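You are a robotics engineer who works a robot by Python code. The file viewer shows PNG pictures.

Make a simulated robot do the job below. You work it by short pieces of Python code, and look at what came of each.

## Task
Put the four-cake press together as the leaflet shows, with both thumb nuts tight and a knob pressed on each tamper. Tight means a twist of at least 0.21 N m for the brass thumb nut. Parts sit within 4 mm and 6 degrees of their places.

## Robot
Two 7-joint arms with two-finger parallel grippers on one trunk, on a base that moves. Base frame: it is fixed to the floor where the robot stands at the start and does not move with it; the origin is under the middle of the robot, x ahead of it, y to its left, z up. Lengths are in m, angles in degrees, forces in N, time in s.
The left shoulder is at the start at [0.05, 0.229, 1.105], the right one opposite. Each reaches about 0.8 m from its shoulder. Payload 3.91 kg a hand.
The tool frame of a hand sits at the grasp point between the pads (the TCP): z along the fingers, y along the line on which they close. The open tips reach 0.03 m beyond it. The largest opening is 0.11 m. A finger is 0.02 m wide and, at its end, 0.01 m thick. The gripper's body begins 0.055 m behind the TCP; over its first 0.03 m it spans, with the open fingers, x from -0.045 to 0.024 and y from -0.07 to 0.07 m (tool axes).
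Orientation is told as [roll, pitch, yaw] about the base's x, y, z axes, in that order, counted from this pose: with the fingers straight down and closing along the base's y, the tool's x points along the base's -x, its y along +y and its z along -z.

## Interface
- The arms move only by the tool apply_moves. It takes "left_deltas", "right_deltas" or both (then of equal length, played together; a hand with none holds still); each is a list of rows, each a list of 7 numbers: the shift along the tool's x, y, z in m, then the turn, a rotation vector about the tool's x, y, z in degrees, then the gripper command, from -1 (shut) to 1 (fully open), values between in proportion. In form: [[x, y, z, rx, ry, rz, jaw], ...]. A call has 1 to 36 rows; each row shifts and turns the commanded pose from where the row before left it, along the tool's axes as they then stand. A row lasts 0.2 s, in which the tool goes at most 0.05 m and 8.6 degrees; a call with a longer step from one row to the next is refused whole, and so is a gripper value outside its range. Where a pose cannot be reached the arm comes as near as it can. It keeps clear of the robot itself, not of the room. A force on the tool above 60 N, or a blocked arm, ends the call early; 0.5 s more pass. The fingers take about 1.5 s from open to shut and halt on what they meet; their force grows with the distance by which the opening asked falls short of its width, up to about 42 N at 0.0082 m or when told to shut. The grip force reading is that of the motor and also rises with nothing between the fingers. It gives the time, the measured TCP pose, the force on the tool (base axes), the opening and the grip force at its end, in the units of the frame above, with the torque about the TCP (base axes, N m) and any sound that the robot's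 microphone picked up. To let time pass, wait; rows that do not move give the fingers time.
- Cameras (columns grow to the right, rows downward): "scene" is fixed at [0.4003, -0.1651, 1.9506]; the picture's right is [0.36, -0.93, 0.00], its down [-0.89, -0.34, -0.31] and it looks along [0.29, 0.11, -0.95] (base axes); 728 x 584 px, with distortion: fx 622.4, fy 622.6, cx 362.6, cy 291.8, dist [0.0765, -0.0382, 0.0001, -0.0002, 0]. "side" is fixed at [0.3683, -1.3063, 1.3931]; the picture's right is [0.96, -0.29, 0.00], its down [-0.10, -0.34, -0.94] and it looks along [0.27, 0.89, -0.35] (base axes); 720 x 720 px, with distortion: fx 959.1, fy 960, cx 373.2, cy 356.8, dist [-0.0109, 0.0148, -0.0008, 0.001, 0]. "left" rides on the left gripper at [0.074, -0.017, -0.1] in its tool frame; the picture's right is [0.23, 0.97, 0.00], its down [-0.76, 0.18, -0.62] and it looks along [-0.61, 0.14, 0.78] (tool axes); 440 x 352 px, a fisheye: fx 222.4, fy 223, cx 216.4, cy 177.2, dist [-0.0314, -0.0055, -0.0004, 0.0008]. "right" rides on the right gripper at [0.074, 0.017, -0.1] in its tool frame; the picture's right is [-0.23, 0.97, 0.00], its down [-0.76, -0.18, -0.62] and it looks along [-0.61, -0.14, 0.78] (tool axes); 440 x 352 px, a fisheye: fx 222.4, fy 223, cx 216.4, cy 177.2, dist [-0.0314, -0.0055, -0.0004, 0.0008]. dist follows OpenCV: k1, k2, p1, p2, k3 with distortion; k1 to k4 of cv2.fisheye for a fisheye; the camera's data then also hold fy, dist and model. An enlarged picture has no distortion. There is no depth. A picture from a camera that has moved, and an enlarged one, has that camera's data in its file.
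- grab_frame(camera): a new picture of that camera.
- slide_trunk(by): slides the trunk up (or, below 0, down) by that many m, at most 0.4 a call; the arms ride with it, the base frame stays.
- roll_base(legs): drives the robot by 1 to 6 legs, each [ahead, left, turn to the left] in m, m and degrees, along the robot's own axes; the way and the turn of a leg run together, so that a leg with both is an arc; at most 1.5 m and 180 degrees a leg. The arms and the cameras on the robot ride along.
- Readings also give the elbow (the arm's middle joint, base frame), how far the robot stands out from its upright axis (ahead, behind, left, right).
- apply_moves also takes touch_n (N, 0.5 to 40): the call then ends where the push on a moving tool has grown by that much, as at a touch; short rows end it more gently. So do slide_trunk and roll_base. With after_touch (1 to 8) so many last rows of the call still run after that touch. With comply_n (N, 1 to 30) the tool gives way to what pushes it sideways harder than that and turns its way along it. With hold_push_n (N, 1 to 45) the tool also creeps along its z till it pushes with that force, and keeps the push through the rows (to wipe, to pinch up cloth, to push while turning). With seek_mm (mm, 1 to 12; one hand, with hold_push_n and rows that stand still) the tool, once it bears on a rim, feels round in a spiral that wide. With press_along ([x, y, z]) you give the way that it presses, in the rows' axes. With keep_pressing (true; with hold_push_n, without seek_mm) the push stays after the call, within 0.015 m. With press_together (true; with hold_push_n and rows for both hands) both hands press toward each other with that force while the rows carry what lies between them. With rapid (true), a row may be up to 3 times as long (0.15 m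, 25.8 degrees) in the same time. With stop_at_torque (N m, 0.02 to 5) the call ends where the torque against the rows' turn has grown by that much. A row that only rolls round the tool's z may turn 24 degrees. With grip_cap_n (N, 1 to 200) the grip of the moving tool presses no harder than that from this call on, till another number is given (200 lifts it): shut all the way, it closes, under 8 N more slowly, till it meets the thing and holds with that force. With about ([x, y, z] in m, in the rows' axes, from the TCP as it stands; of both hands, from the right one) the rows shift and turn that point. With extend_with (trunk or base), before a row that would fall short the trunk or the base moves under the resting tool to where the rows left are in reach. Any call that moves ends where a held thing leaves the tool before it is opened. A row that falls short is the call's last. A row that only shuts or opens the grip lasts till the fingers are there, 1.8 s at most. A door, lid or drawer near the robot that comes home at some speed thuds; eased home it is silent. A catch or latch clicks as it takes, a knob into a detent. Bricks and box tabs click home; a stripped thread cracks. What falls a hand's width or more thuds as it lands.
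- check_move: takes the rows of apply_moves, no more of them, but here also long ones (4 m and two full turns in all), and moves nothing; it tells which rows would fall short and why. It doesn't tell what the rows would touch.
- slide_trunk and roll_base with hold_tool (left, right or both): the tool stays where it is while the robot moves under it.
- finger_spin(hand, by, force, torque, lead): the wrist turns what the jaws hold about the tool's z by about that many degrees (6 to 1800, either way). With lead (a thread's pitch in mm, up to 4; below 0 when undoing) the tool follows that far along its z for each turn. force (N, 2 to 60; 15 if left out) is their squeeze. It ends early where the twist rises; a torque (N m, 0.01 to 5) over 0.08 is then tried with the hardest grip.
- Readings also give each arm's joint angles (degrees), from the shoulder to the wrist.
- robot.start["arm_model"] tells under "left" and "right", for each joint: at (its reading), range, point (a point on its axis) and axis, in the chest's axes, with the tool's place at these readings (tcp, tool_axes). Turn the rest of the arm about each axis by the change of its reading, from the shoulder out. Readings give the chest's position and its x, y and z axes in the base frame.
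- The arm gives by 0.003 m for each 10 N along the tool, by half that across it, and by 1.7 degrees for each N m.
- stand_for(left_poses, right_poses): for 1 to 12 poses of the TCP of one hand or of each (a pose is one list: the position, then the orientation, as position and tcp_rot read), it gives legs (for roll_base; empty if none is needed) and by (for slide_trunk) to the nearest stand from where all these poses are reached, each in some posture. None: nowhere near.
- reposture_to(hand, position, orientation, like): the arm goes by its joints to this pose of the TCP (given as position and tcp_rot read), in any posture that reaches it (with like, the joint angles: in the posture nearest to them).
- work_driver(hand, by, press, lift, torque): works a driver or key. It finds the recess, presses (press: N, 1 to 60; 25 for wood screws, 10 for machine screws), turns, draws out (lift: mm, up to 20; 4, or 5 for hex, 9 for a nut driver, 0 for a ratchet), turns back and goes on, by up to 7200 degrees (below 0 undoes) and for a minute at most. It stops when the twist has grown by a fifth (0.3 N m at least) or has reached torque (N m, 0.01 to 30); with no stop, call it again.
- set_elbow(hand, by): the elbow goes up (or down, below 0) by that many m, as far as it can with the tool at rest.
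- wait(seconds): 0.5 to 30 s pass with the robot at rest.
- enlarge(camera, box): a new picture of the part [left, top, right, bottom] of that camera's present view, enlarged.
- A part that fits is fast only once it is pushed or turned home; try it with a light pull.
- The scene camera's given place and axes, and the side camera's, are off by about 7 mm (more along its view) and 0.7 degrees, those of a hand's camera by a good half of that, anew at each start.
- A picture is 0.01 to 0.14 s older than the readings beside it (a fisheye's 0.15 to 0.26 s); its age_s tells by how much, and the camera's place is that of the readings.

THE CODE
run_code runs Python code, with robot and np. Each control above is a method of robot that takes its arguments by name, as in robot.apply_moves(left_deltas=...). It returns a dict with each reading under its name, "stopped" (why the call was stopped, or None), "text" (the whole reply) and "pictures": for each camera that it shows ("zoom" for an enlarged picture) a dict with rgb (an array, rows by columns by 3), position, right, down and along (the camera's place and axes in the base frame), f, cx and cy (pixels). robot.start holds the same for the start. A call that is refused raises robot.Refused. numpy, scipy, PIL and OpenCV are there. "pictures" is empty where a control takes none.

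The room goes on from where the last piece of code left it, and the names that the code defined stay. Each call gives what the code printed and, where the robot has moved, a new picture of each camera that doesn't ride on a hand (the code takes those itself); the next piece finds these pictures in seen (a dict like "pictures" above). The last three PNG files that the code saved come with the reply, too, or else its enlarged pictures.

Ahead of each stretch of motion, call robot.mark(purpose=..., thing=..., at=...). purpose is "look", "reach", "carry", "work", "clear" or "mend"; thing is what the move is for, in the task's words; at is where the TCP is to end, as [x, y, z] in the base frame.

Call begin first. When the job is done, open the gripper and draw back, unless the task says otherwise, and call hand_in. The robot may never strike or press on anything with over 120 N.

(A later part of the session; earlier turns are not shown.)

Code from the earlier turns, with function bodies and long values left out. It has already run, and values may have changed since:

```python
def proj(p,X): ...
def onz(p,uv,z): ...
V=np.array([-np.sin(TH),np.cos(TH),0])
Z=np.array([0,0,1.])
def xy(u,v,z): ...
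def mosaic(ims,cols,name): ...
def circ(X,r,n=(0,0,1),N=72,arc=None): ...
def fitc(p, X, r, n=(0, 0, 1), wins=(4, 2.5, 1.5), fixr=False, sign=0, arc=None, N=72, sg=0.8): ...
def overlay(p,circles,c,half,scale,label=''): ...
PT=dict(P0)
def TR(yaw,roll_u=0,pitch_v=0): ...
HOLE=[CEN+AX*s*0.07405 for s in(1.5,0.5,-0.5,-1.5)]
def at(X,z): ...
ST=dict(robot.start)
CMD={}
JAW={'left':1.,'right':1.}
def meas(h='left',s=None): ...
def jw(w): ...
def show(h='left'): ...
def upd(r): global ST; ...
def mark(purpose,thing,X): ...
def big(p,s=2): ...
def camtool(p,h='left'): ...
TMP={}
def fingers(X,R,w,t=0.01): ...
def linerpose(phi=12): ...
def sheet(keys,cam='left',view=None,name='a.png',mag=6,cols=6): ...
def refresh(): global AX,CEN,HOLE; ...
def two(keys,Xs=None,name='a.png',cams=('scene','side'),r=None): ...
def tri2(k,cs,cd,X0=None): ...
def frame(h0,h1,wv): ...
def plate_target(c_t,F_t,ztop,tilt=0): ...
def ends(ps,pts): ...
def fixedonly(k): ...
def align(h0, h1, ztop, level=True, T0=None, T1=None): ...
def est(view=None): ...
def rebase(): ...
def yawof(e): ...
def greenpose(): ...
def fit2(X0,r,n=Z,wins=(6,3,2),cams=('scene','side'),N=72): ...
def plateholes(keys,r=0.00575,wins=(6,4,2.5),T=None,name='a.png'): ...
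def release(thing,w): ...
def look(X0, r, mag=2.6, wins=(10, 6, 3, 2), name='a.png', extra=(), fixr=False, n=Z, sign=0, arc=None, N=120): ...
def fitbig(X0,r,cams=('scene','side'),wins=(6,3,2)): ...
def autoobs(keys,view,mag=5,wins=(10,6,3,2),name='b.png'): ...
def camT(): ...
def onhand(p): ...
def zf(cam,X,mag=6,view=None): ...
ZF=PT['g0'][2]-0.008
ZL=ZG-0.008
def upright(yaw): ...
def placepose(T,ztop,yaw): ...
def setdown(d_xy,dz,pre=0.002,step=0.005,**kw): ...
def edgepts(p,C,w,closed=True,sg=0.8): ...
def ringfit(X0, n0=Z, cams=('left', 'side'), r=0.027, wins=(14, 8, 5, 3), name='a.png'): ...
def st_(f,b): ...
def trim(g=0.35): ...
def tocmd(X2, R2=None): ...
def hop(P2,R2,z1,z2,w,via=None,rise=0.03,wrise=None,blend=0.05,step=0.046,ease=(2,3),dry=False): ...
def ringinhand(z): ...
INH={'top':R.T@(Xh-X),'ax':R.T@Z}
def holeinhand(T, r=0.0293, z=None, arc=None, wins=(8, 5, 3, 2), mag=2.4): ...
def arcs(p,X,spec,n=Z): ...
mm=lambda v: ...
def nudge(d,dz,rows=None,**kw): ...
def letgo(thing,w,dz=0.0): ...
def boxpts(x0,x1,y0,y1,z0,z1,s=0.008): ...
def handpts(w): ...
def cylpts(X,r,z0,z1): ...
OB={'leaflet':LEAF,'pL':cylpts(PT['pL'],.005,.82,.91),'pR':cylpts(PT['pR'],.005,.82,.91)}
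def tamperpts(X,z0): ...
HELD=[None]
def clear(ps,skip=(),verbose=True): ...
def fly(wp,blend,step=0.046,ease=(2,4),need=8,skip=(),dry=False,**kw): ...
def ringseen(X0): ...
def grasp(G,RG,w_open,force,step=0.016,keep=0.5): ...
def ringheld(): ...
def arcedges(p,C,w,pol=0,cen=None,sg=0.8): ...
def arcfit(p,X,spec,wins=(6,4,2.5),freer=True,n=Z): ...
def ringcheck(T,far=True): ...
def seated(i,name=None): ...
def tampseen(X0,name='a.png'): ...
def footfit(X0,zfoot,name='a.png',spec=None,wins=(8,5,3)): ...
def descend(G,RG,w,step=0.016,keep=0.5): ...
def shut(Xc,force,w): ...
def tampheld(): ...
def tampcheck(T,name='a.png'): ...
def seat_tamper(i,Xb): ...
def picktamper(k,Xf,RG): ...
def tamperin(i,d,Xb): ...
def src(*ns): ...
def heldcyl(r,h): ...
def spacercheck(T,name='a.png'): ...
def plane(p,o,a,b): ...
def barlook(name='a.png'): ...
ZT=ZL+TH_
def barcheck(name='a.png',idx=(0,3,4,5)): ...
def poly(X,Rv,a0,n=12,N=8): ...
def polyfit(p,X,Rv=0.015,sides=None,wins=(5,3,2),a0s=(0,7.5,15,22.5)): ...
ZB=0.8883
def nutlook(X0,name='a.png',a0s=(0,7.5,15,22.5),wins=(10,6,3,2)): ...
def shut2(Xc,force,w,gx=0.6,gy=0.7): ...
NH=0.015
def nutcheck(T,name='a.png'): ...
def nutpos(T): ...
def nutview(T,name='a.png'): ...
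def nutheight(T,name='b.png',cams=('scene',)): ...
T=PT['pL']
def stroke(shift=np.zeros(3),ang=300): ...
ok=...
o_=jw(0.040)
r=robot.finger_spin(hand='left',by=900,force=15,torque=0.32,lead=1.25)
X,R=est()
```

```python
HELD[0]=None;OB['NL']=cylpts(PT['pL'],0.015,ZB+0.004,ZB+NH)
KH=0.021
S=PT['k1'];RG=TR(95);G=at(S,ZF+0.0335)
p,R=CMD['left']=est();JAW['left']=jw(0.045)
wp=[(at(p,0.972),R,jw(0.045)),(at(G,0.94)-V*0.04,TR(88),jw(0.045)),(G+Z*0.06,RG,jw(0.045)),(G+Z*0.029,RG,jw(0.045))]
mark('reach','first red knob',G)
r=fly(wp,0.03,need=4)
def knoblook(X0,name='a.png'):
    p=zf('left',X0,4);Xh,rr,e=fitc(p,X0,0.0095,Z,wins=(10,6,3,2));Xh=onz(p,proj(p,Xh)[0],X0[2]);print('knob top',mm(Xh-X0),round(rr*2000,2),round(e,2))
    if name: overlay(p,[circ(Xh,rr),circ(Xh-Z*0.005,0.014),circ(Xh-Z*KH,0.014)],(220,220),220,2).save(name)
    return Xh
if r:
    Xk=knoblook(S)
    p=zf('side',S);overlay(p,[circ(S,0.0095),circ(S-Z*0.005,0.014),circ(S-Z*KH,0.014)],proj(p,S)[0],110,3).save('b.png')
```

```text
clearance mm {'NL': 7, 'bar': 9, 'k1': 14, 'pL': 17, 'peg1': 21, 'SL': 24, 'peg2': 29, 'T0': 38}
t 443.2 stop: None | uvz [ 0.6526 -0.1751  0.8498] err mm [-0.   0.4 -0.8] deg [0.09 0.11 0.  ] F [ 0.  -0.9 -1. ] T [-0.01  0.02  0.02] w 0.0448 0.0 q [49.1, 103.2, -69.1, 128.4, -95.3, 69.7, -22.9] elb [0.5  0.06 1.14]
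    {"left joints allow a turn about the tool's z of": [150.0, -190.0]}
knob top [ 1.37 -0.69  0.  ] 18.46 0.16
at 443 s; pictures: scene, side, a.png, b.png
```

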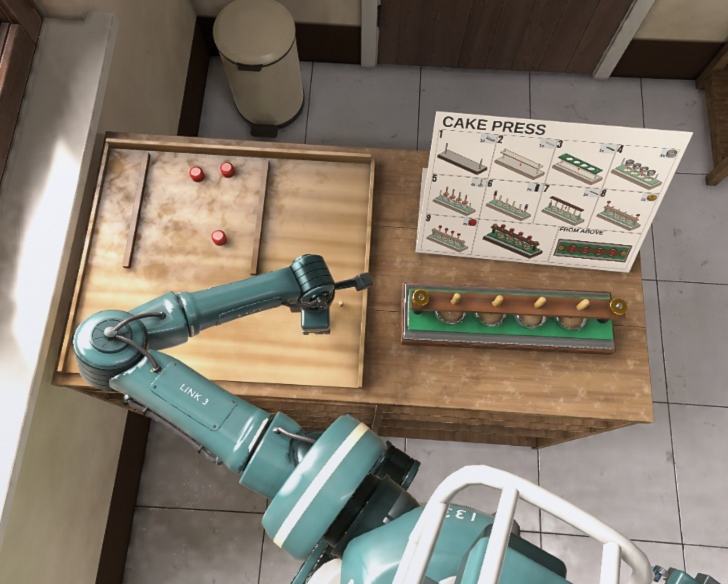

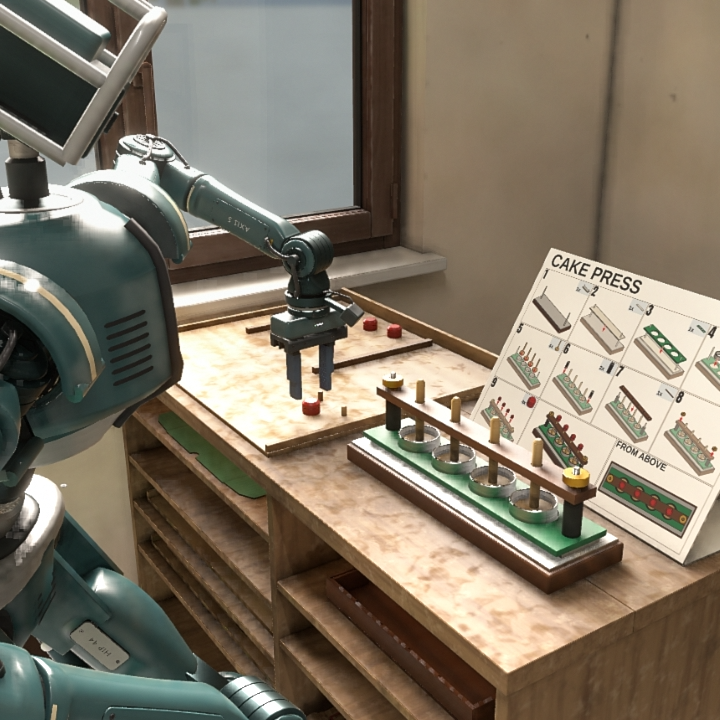

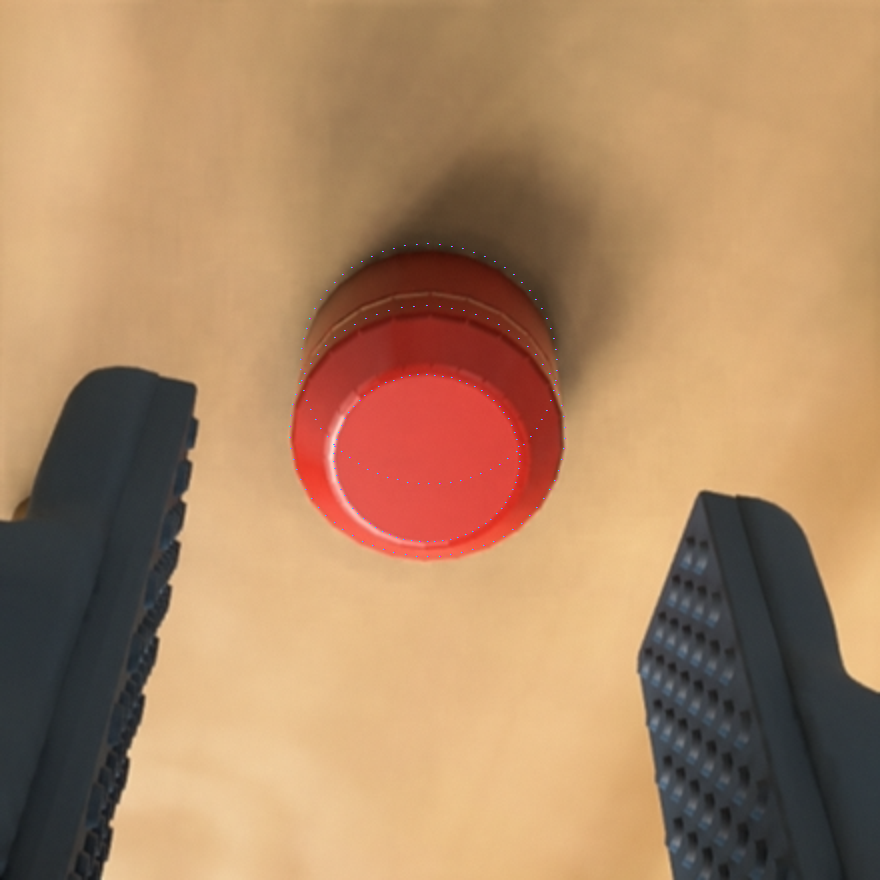

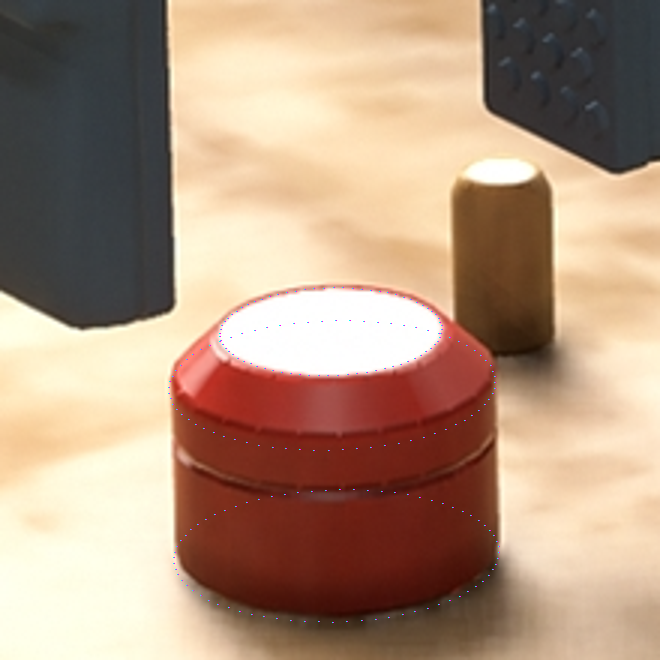

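```python
def knobpick(k,Xk,RG):
    G=at(Xk,ZF+0.0335)
    descend(G,RG,0.038,keep=0.5)
    Xk=knoblook(at(G,PT[k][2]),name=None)
    shut2(Xk,200,0.031)
    Xk=knoblook(Xk,name='b.png')
    X,R=est();INH['top']=R.T@(Xk-X);INH['ax']=R.T@Z;print(INH['top'],INH['ax'])
    ok=0.024<ST['left_grip_width']<0.029 and np.abs(INH['top'][:2]).max()<0.003
    if ok: OB.pop(k,None);HELD[0]=heldcyl(0.014,KH)
    return ok
def stemtop(i):
    Xs=at(HOLE[i],ZT);Xc,e,ims=fit2(Xs,0.0027,wins=(5,3,2));print('stem',i,mm(Xc-Xs),round(e*1e3,2));return Xc,ims
STEM={}
IM=[]
for i in range(4):
    STEM[i],ims=stemtop(i);IM+=ims
mosaic(IM,8,'c.png')
def knobcheck(T,name='a.png'):
    X,R=est();top=X+R@INH['top'];ax=R@INH['ax'];bot=top-ax*KH;ims=[];out={}
    print('model bottom',mm(bot-T))
    for cam,mag in(('left',4),('side',6),('scene',6)):
        p=zf(cam,T,mag);TMP[cam]=p;c=proj(p,T)[0]
        C=[circ(top,0.0093,N=36),circ(bot,0.014,N=48),circ(T,0.0029,N=16),circ(at(T,ZB),0.006,N=24)]
        if cam=='side':
            Xc,rr,e=fitc(p,top,0.0093,Z,wins=(6,4,2.5),fixr=True);o_=onz(p,proj(p,Xc)[0],top[2]);d=at(T-p['position'],0);d/=np.linalg.norm(d);rt=np.cross(d,Z)
            print('side: top',mm(o_-T),'across',round((o_-T)@rt*1e3,2),'along',round((o_-T)@d*1e3,2),'| model across',round((bot-T)@rt*1e3,2),'along',round((bot-T)@d*1e3,2),round(e,2));out['side']=o_;C[0]=circ(o_,0.0093,N=36)
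        ims.append(overlay(p,C,c,160,2,cam))
    mosaic(ims,3,name);out['bot']=bot;return out
if knobpick('k1',(Xk+S)/2,RG):
    T=at(STEM[3],ZT);P,RP=placepose(T,ZT+KH+0.007,91)
    p,R=CMD['left']
    mark('carry','first red knob',P-Z*0.018)
    wp=[(at(p,0.87),R,-1),(xy(0.665,-0.27,0.98),TR(93),-1),(at(P,0.98),RP,-1),(P,RP,-1)]
    r=fly(wp,0.025,need=3)
    if r: o=knobcheck(T)
```

```text
stem 0 [-0.07 -1.35 -0.32] 0.06
stem 1 [-0.55 -1.63  0.12] 0.04
stem 2 [ 0.13 -0.78 -0.06] 0.04
stem 3 [-0.16 -0.27 -0.18] 0.03
t 444.2 stop: None | uvz [ 0.6519 -0.1753  0.8195] err mm [-1.4  0.4 -2.4] deg [0.12 0.21 0.23] F [-0.9  0.2  0. ] T [-0.01  0.01  0.04] w 0.0383 0.0 q [46.3, 100.8, -72.0, 126.6, -99.4, 65.5, -21.5] elb [0.51 0.06 1.14]
    {"left joints allow a turn about the tool's z of": [150.0, -190.0]}
knob top [ 0.04 -0.09  0.  ] 18.43 0.27
centre in tool [ 0.46 -1.33 -0.  ] tips 1.9
t 445.2 stop: None | uvz [ 0.6522 -0.1751  0.819 ] err mm [-2.1  0.7 -2.9] deg [0.23 0.12 0.13] F [-0.2 -0.4  0.4] T [ 0.01 -0.    0.02] w 0.0268 42.0 q [46.3, 100.6, -72.0, 126.5, -99.4, 65.7, -21.4] elb [0.51 0.06 1.14]
    {"left joints allow a turn about the tool's z of": [150.0, -190.0]}
knob top [0.66 1.53 0.  ] 19.08 0.28
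[-0.0011 -0.001   0.0108] [-0.0033  0.0016 -1.    ]
clearance mm {'T3': 11, 'peg1': 20, 'peg2': 27, 'T0': 28, 'T2': 28, 'T1': 28, 'pL': 38, 'bar': 39, 'NR': 40, 'NL': 45, 'pR': 46}
t 448.8 stop: None | uvz [ 0.6778 -0.6432  0.9606] err mm [-1.5 -0.2  1.3] deg [-0.09  0.01  0.  ] F [-0.5 -0.5 -0.8] T [ 0.03  0.01 -0.01] w 0.0268 42.1 q [89.7, 11.3, -80.8, 63.5, -94.4, 98.1, -2.9] elb [ 0.64 -0.35  1.11]
    {"left joints allow a turn about the tool's z of": [160.0, -170.0]}
model bottom [-0.29 -0.97  7.97]
side: top [-1.48 -1.98 28.97] across 0.35 along -2.45 | model across 0.48 along -0.89 0.42
at 449 s; pictures: scene, side, c.png, b.png, a.png
```

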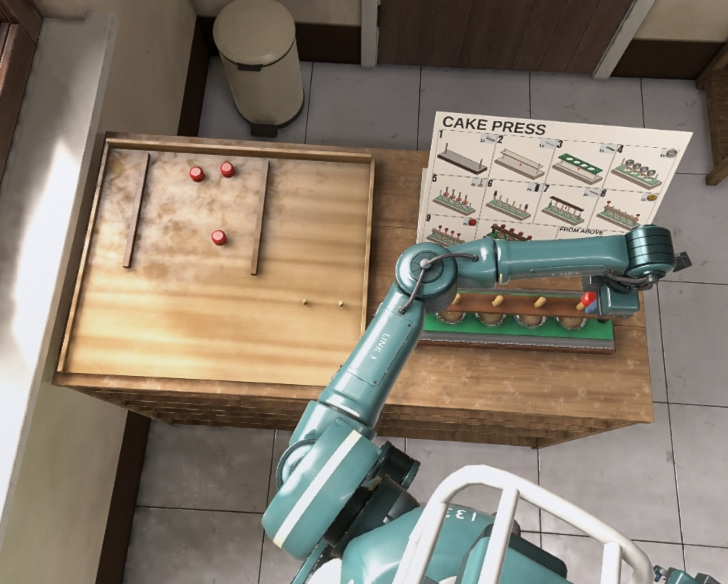

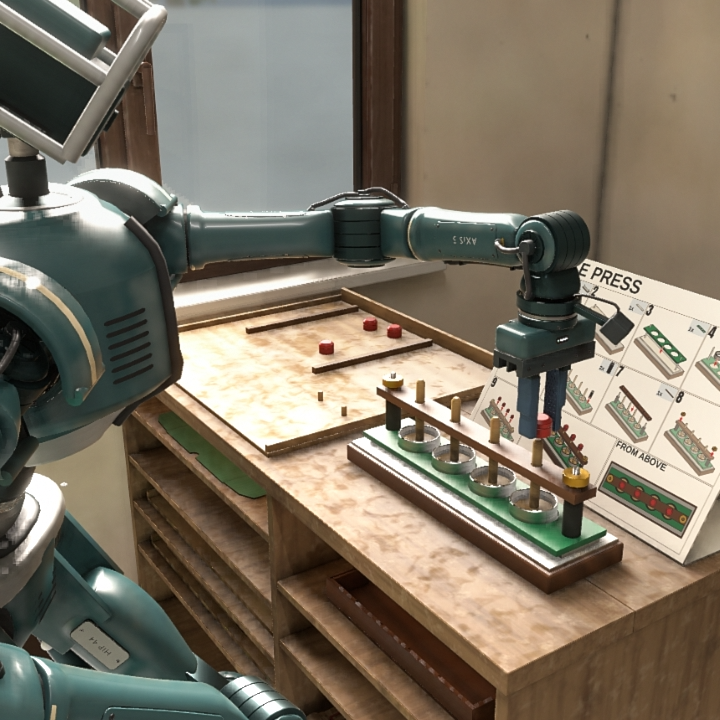

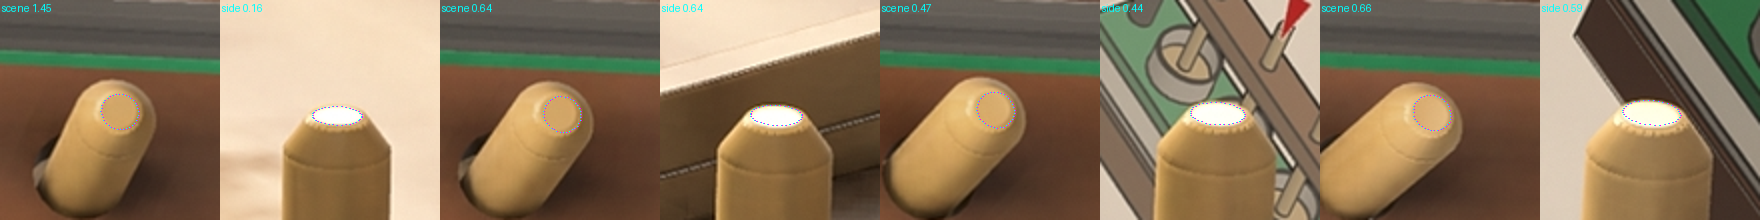

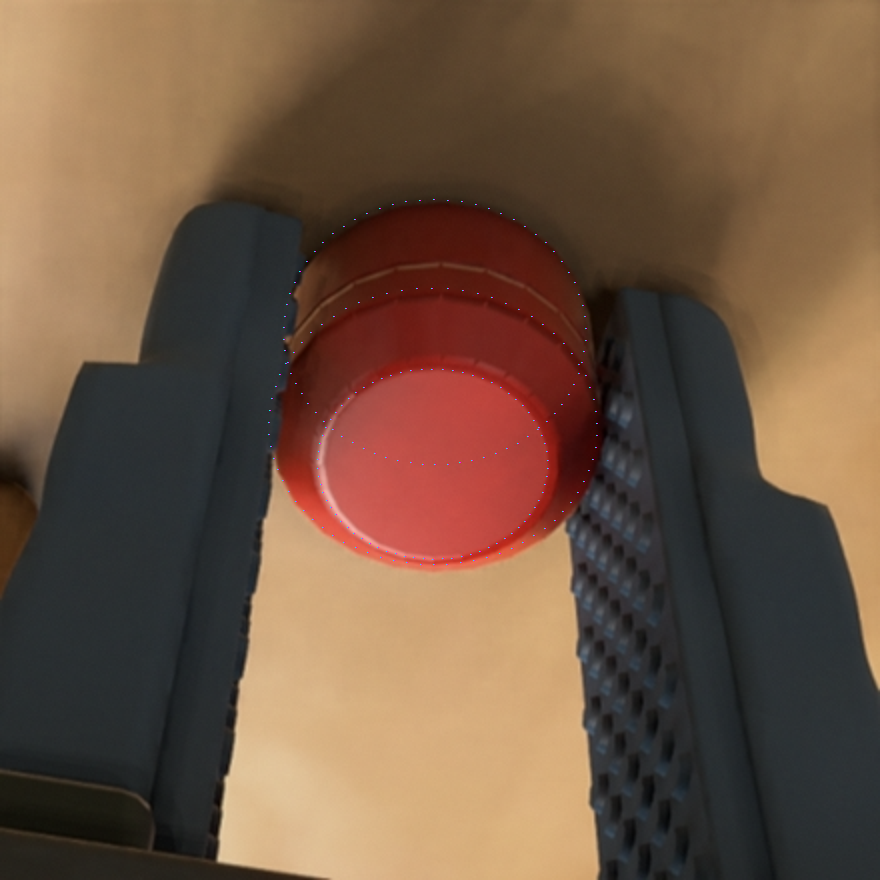

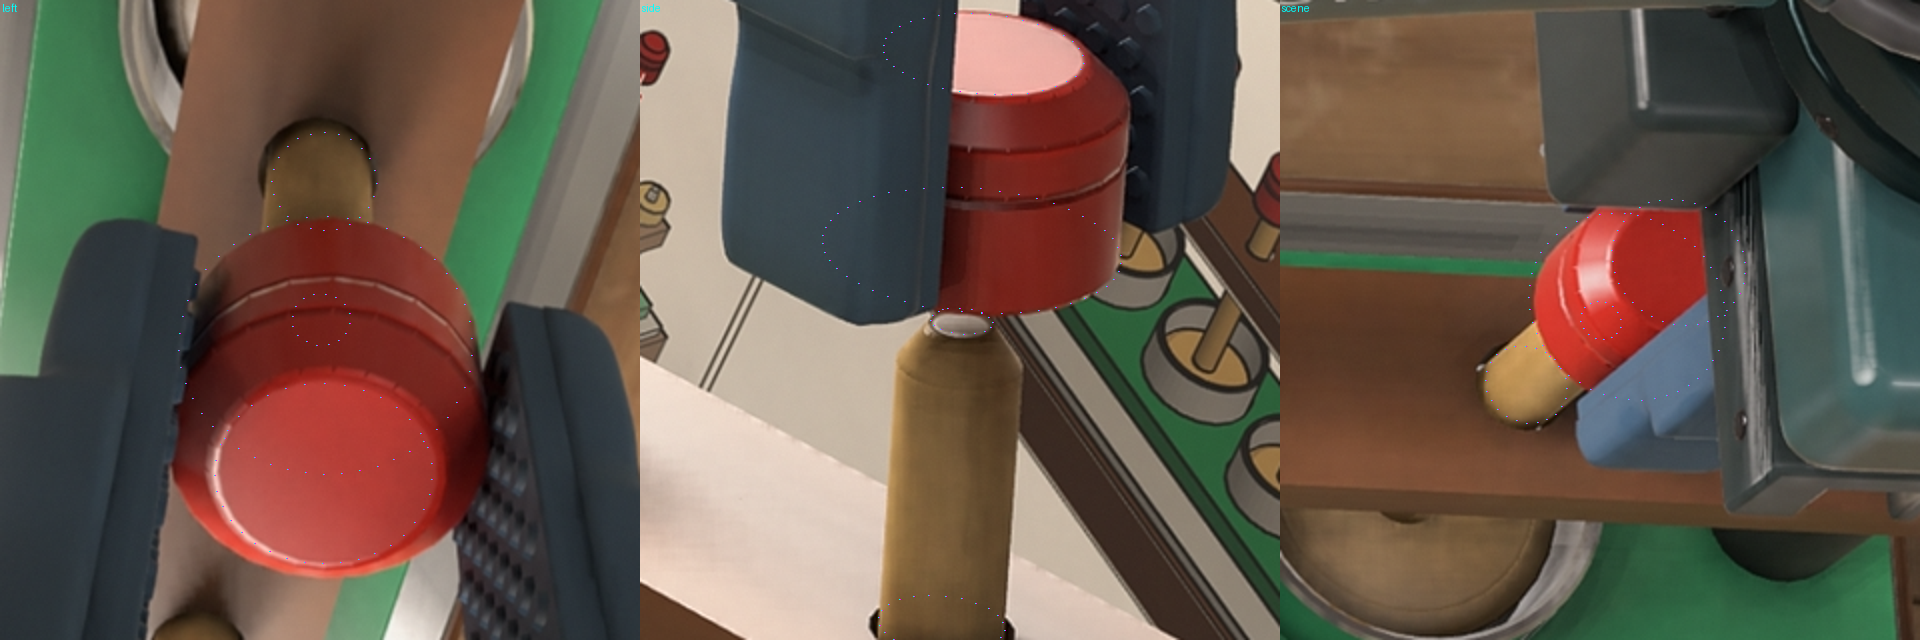

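```python
nudge(xy(0.0007,0.0009,0),-0.023,rows=[(1,0.15),(1,0.35),(1,0.55),(1,0.75),(1,0.9),(1,1)],touch_n=4)
o=knobcheck(T);print(ST['text'][-250:])
```

```text
t 450.7 stop: stopped in row 6 (left hand): the force on the tool changed by as much as was asked; the commanded pose now lies on the row's line, as far along as the tool got | uvz [ 0.6799 -0.6436  0.9399] err mm [0. 0. 0.] deg [0. 0. 0.] F [ 0.6 -0.1  1.5] T [-0.03 -0.04 -0.01] w 0.0268 41.6 q [87.8, 11.9, -81.6, 64.3, -95.4, 96.3, -2.9] elb [ 0.64 -0.35  1.1 ]
    {"left joints allow a turn about the tool's z of": [170.0, -170.0], 'heard': 'snap', 'stopped in row 6 (left hand)': "the force on the tool changed by as much as was asked; the commanded pose now lies on the row's line, as far along as the tool got"}
model bottom [  0.85  -0.25 -12.38]
side: top [0.2  0.04 8.62] across 0.11 along 0.17 | model across 0.78 along 0.43 0.33
axes: [[0.9554, -0.2955, 0.0001], [0.2955, 0.9554, 0.0], [-0.0001, 0.0, 1.0]]
heard: snap
stopped in row 6 (left hand): the force on the tool changed by as much as was asked; the commanded pose now lies on the row's line, as far along as the tool got
at 451 s; pictures: scene, side, a.png
```

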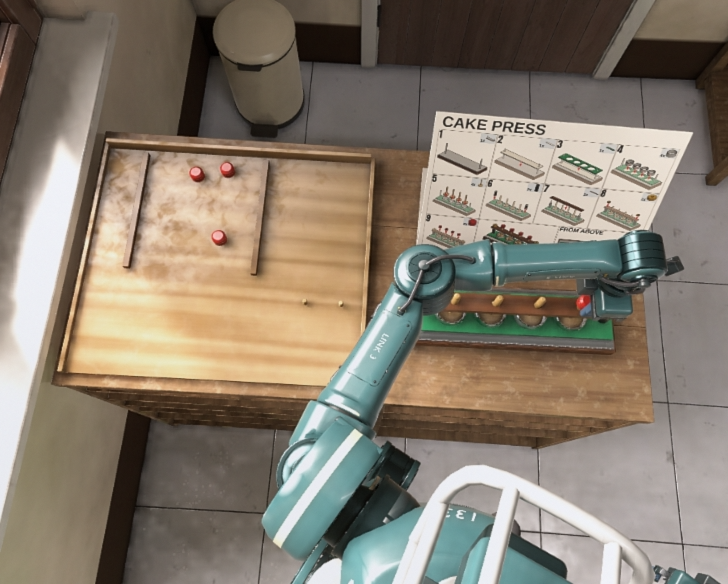

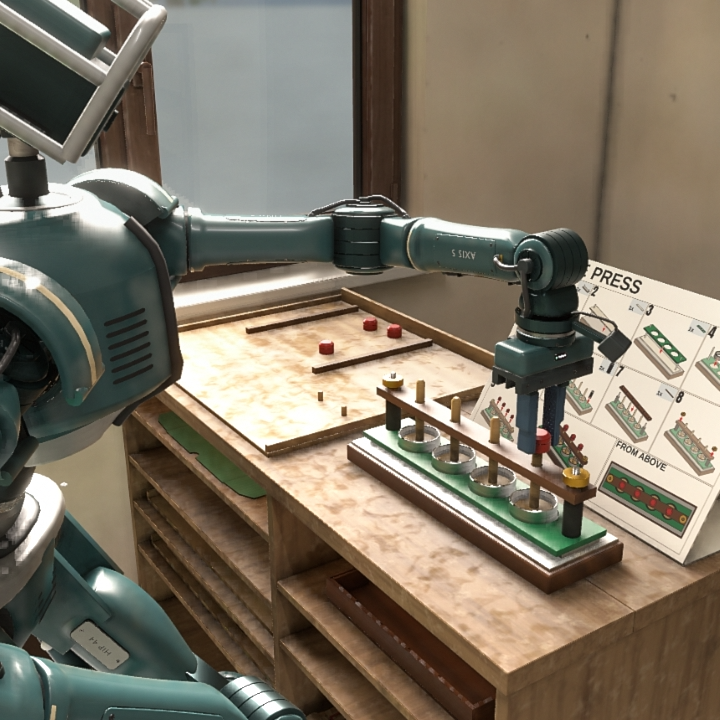

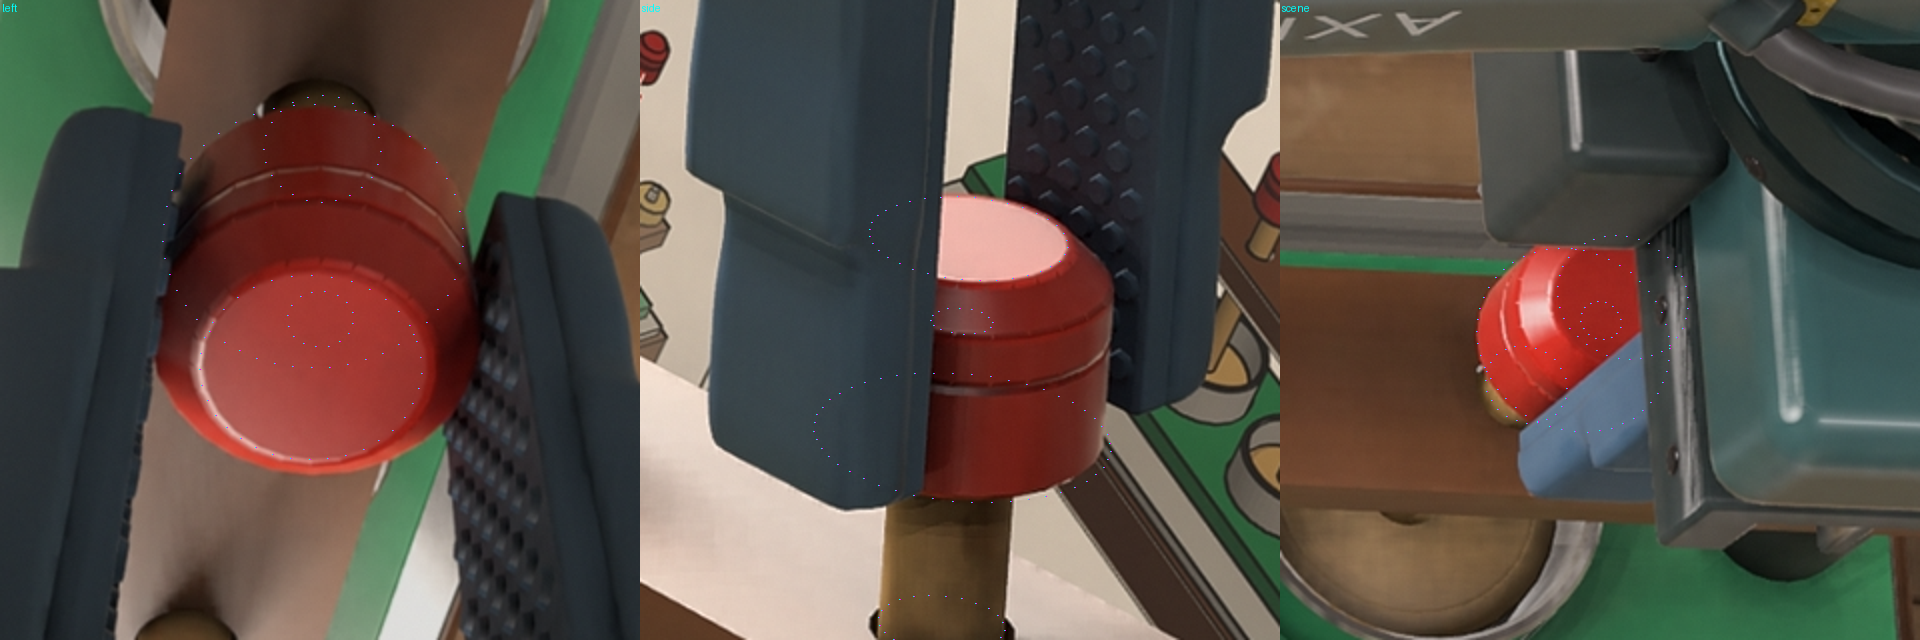

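```python
X,R=est();z0=X[2]
mark('work','first red knob',X-Z*0.001)
r=robot.apply_moves(left_deltas=[[0,0,0,0,0,0,-1]]*5,hold_push_n=20);upd(r);CMD['left']=meas('left');show()
X,R=est();print('sank',(z0-X[2])*1e3)
o=knobcheck(T)
```

```text
t 451.9 stop: None | uvz [ 0.6797 -0.6436  0.9398] err mm [0. 0. 0.] deg [0. 0. 0.] F [-0.5  1.7 20.6] T [0.2  0.04 0.04] w 0.0268 41.8 q [87.7, 11.8, -81.7, 64.1, -95.5, 96.0, -3.0] elb [ 0.64 -0.35  1.1 ]
    {'left_mean force': [0.21, 1.29, 15.19], 'right_mean force': [0.18, 0.48, 0.13], "left joints allow a turn about the tool's z of": [170.0, -170.0]}
sank 0.35643808920859943
model bottom [  0.59  -0.03 -12.73]
side: top [0.32 0.37 8.27] across -0.03 along 0.49 | model across 0.44 along 0.39 0.36
at 452 s; pictures: scene, side, a.png
```

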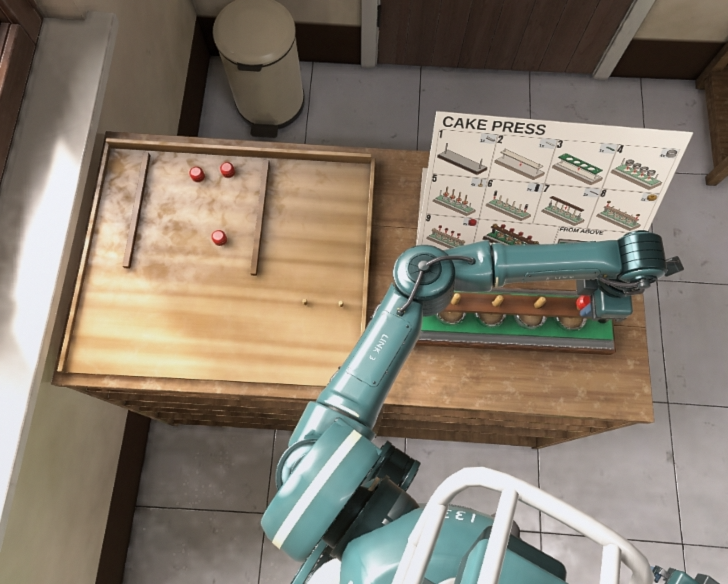

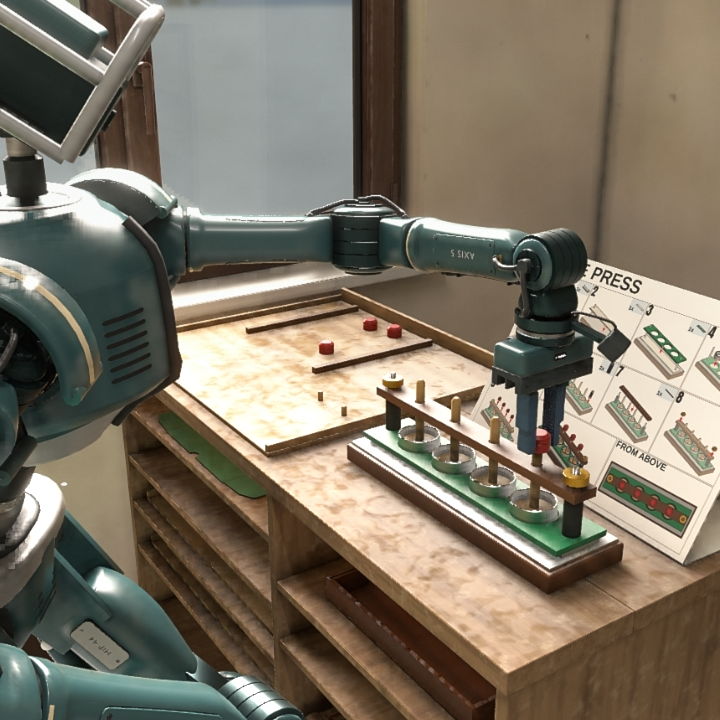

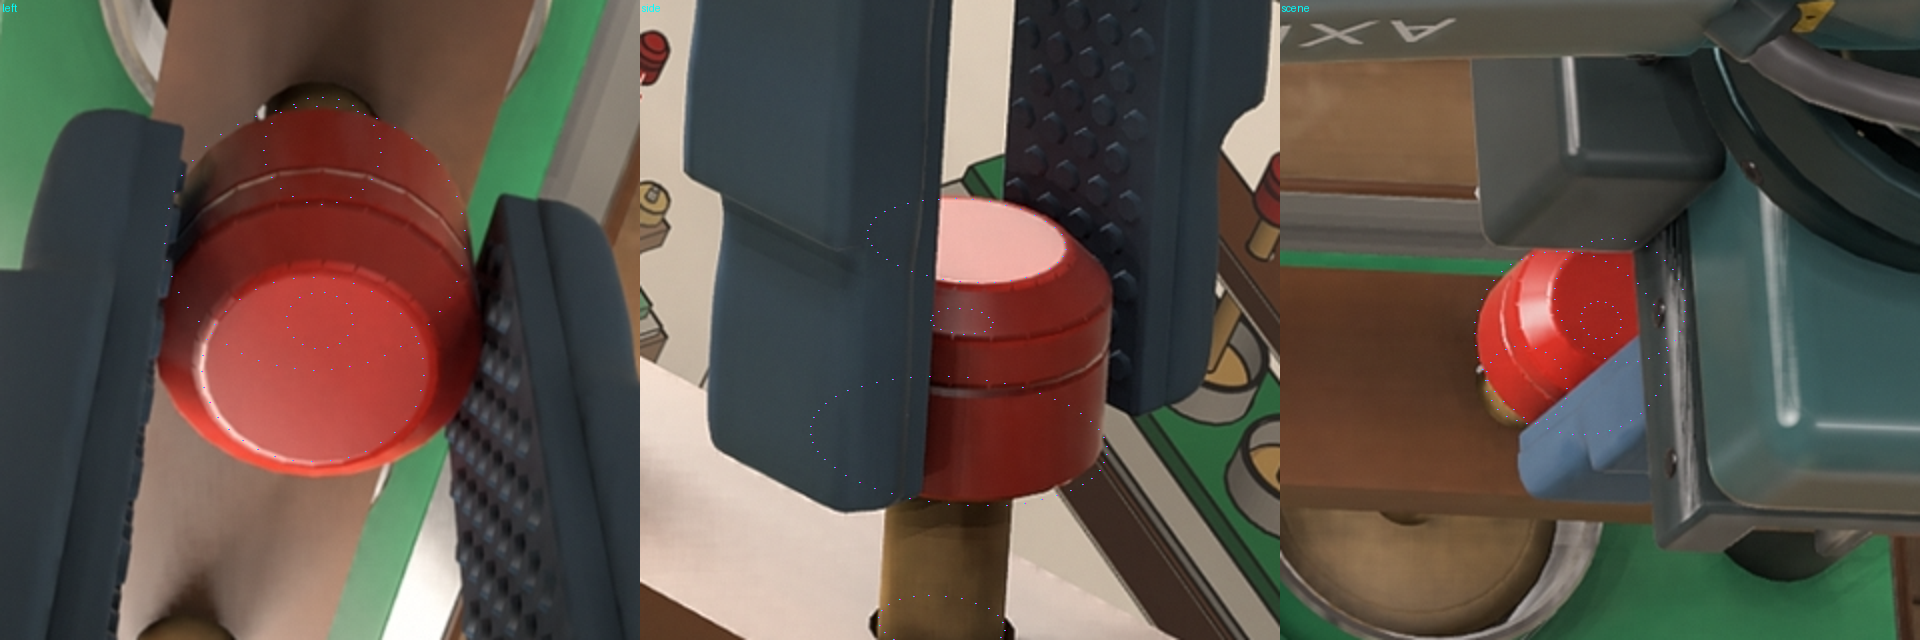

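```python
Xf=at(HOLE[3],ZL+0.02);pa=zf('side',Xf)
X,R=est();z0=X[2];mark('work','first red knob',X+Z*0.003)
r=robot.apply_moves(left_deltas=[[0,0,-0.005,0,0,0,-1],[0,0,-0.0045,0,0,0,-1],[0,0,-0.002,0,0,0,-1]]);upd(r);CMD['left']=meas('left');show()
X,R=est();print('rose',(X[2]-z0)*1e3)
pb=zf('side',Xf)
mosaic([overlay(p,[circ(at(HOLE[3],ZL+0.013),0.006)],proj(p,Xf)[0],200,2) for p in(pa,pb)],2,'a.png')
```

```text
t 453.0 stop: None | uvz [ 0.6788 -0.6433  0.9405] err mm [0. 0. 0.] deg [0. 0. 0.] F [ 0.   0.  -0.1] T [-0.06 -0.01 -0.02] w 0.0268 42.5 q [87.9, 11.7, -81.7, 64.2, -95.3, 96.3, -2.8] elb [ 0.64 -0.35  1.1 ]
    {"left joints allow a turn about the tool's z of": [170.0, -170.0]}
rose 0.12736985293115843
at 453 s; pictures: scene, side, a.png
```

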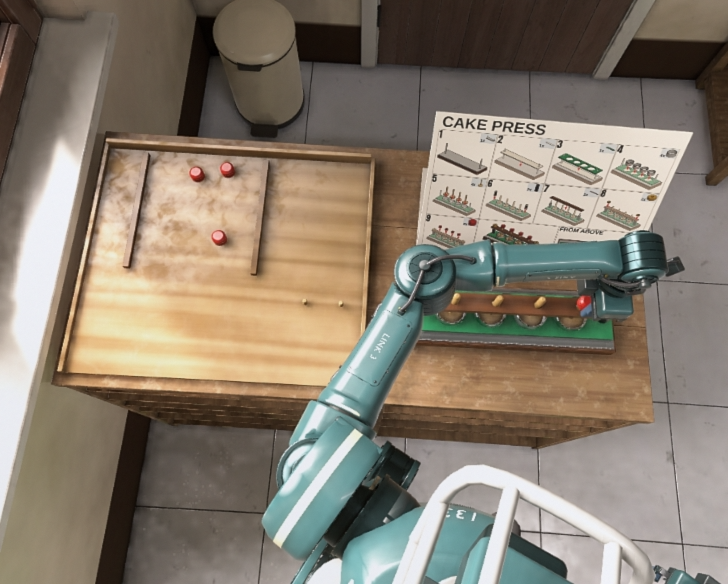

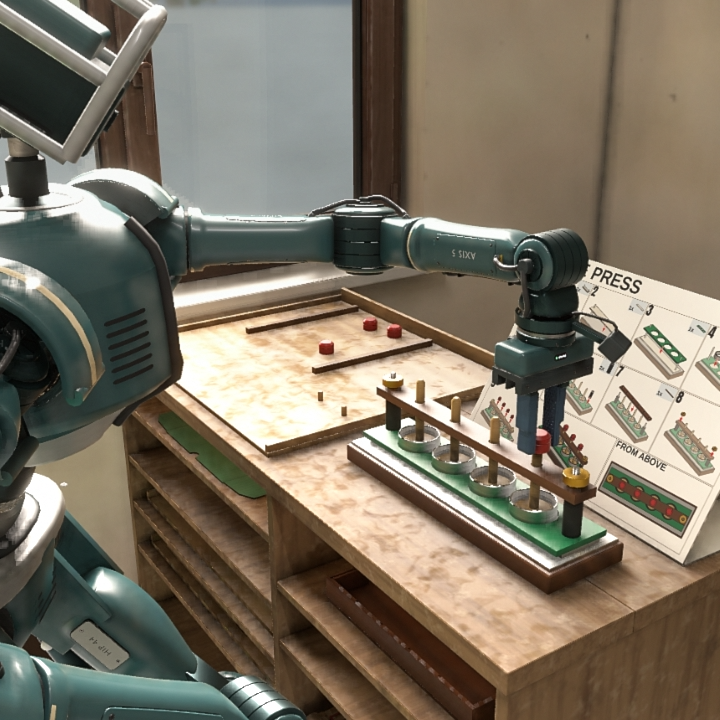

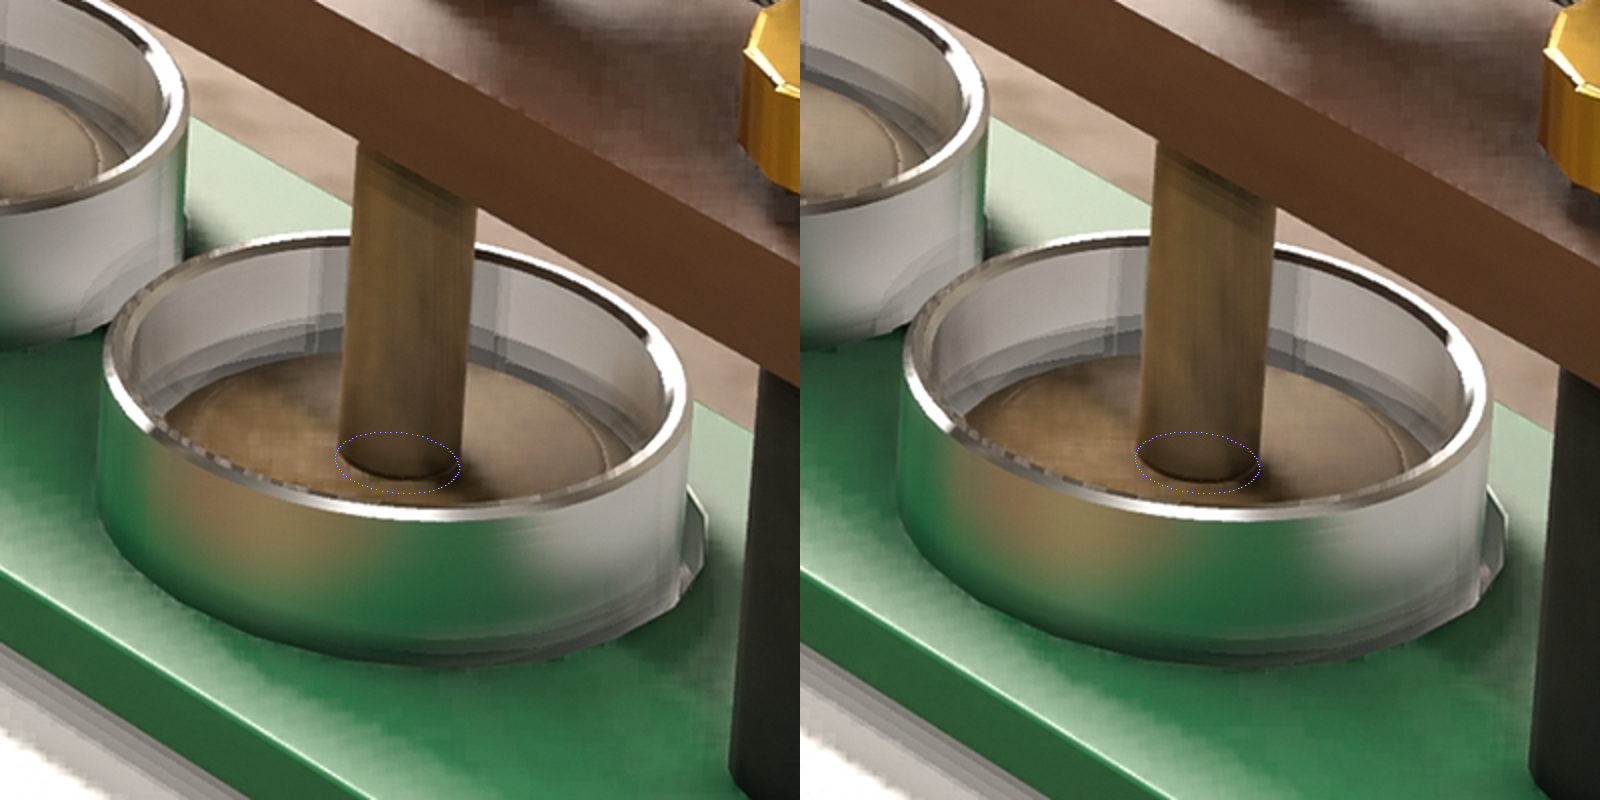

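```python
r=robot.apply_moves(left_deltas=[[0,0,-0.004,0,0,0,-1]]);upd(r);CMD['left']=meas('left');show()
X,R=est();print('rose',(X[2]-z0)*1e3)
pc=zf('side',Xf)
mosaic([overlay(p,[circ(at(HOLE[3],ZL+0.013),0.006)],proj(p,Xf)[0],200,2) for p in(pb,pc)],2,'a.png')
```

```text
t 453.6 stop: None | uvz [ 0.6777 -0.6423  0.9436] err mm [0. 0. 0.] deg [0. 0. 0.] F [-0.5  0.7 -0.6] T [-0.04  0.01  0.02] w 0.0268 42.4 q [88.2, 11.7, -81.5, 64.1, -95.1, 96.6, -2.9] elb [ 0.64 -0.35  1.1 ]
    {"left joints allow a turn about the tool's z of": [170.0, -170.0]}
rose 3.66699374922419
at 454 s; pictures: scene, side, a.png
```

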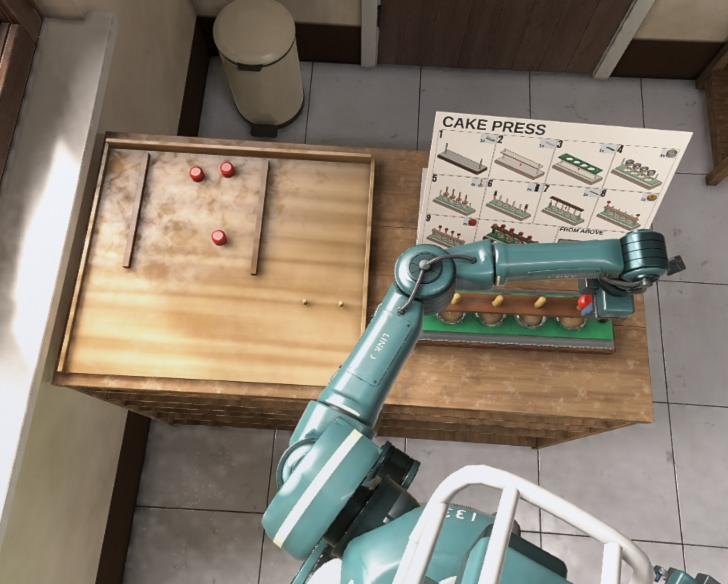

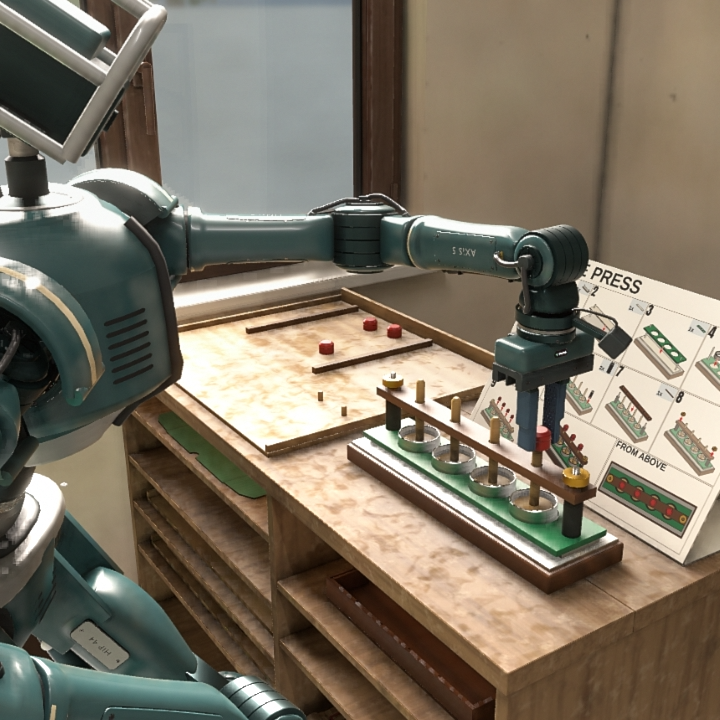

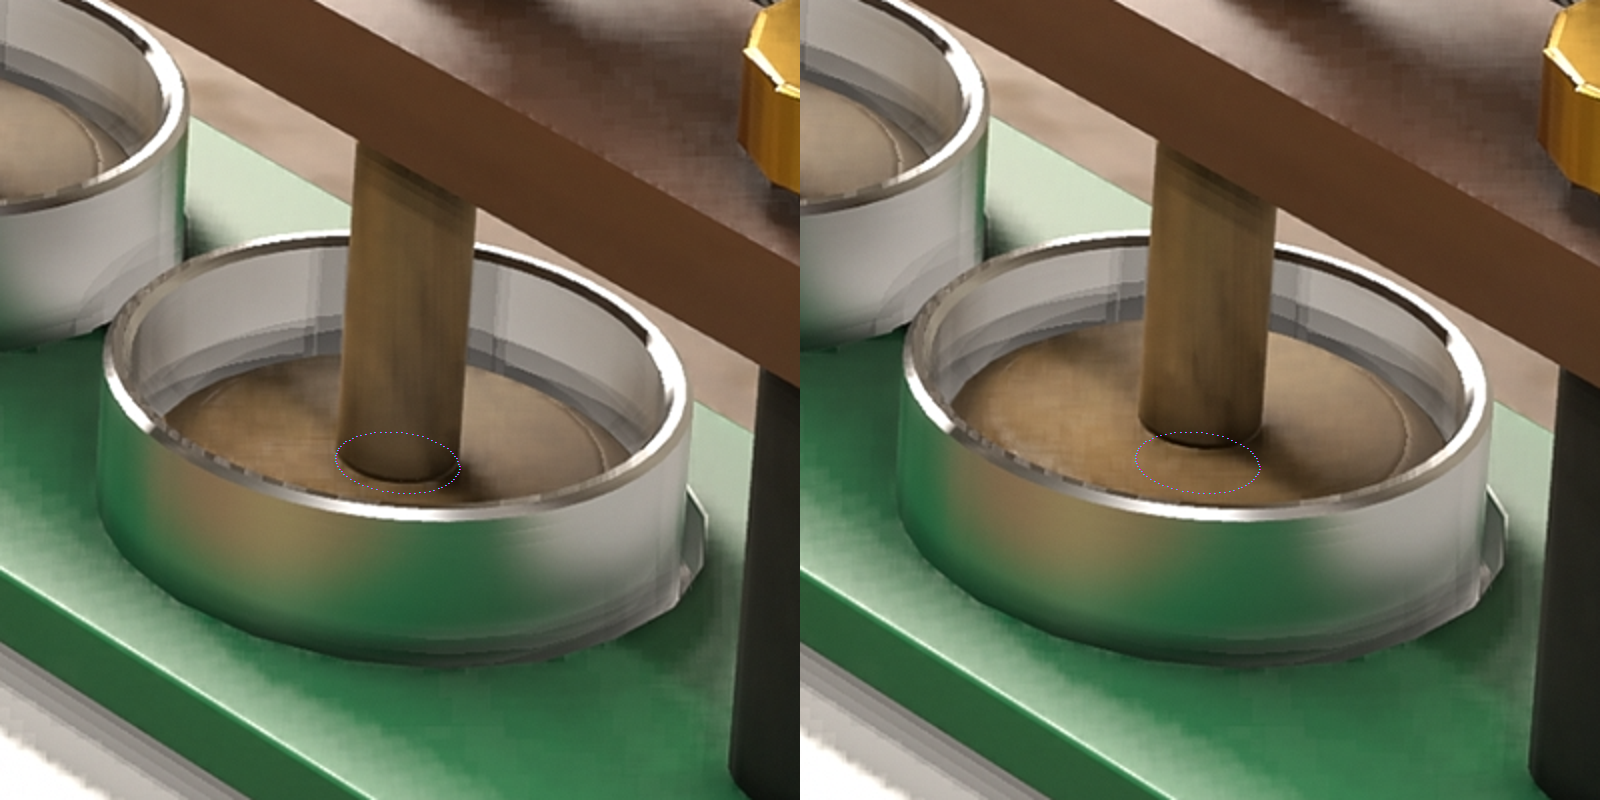

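```python
CMD['left']=est();JAW['left']=-1
letgo('first red knob',0.044,-0.0038);HELD[0]=None
ZK=ZT+0.0086
OB['K3']=cylpts(HOLE[3],0.014,ZK-KH,ZK)
def knobreach(k,thing,yaw,via):
    S=PT[k];RG=TR(yaw);G=at(S,ZF+0.0335);p,R=CMD['left']
    wp=[(at(p,0.985),R,jw(0.045))]+[(x,TR(y),jw(0.045)) for x,y in via]+[(G+Z*0.065,RG,jw(0.045)),(G+Z*0.029,RG,jw(0.045))]
    mark('reach',thing,G);r=fly(wp,0.03,need=4)
    return (knoblook(S)+S)/2 if r else None,RG
Xk,RG=knobreach('k2','second red knob',110,[(xy(0.72,-0.28,0.975),98)])
Xs=at(HOLE[3],ZK);Xc,e,ims=fit2(Xs,0.0093,wins=(6,3,2));print('knob 3 top',mm(Xc-Xs),e);mosaic(ims,2,'b.png')
```

```text
t 454.3 stop: None | uvz [ 0.679  -0.6429  0.9403] err mm [0.7 0.4 0.8] deg [0.14 0.   0.02] F [-0.5 -0.3 -0.1] T [ 0.01 -0.   -0.02] w 0.0437 0.1 q [87.9, 11.7, -81.7, 64.0, -95.3, 96.2, -3.0] elb [ 0.64 -0.35  1.1 ]
    {"left joints allow a turn about the tool's z of": [170.0, -170.0]}
clearance mm {'K3': 7, 'k2': 14, 'T3': 15, 'bar': 26, 'T0': 28, 'T1': 30, 'T2': 33, 'pL': 37, 'NR': 40, 'NL': 43, 'pR': 49}
t 458.9 stop: None | uvz [0.8117 0.0387 0.8518] err mm [-0.2  0.   1.2] deg [-0.1   0.28  0.2 ] F [-0.6  0.2 -0.1] T [0.01 0.01 0.01] w 0.0447 0.1 q [67.1, 97.0, -83.6, 70.7, -81.7, 75.8, -62.9] elb [0.52 0.06 1.11]
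    {"left joints allow a turn about the tool's z of": [110.0, -230.0]}
knob top [ 0.54 -1.21  0.  ] 19.63 0.44
knob 3 top [-1.02 -0.84  0.14] 0.00018019545163465344
at 459 s; pictures: scene, side, a.png, b.png
```

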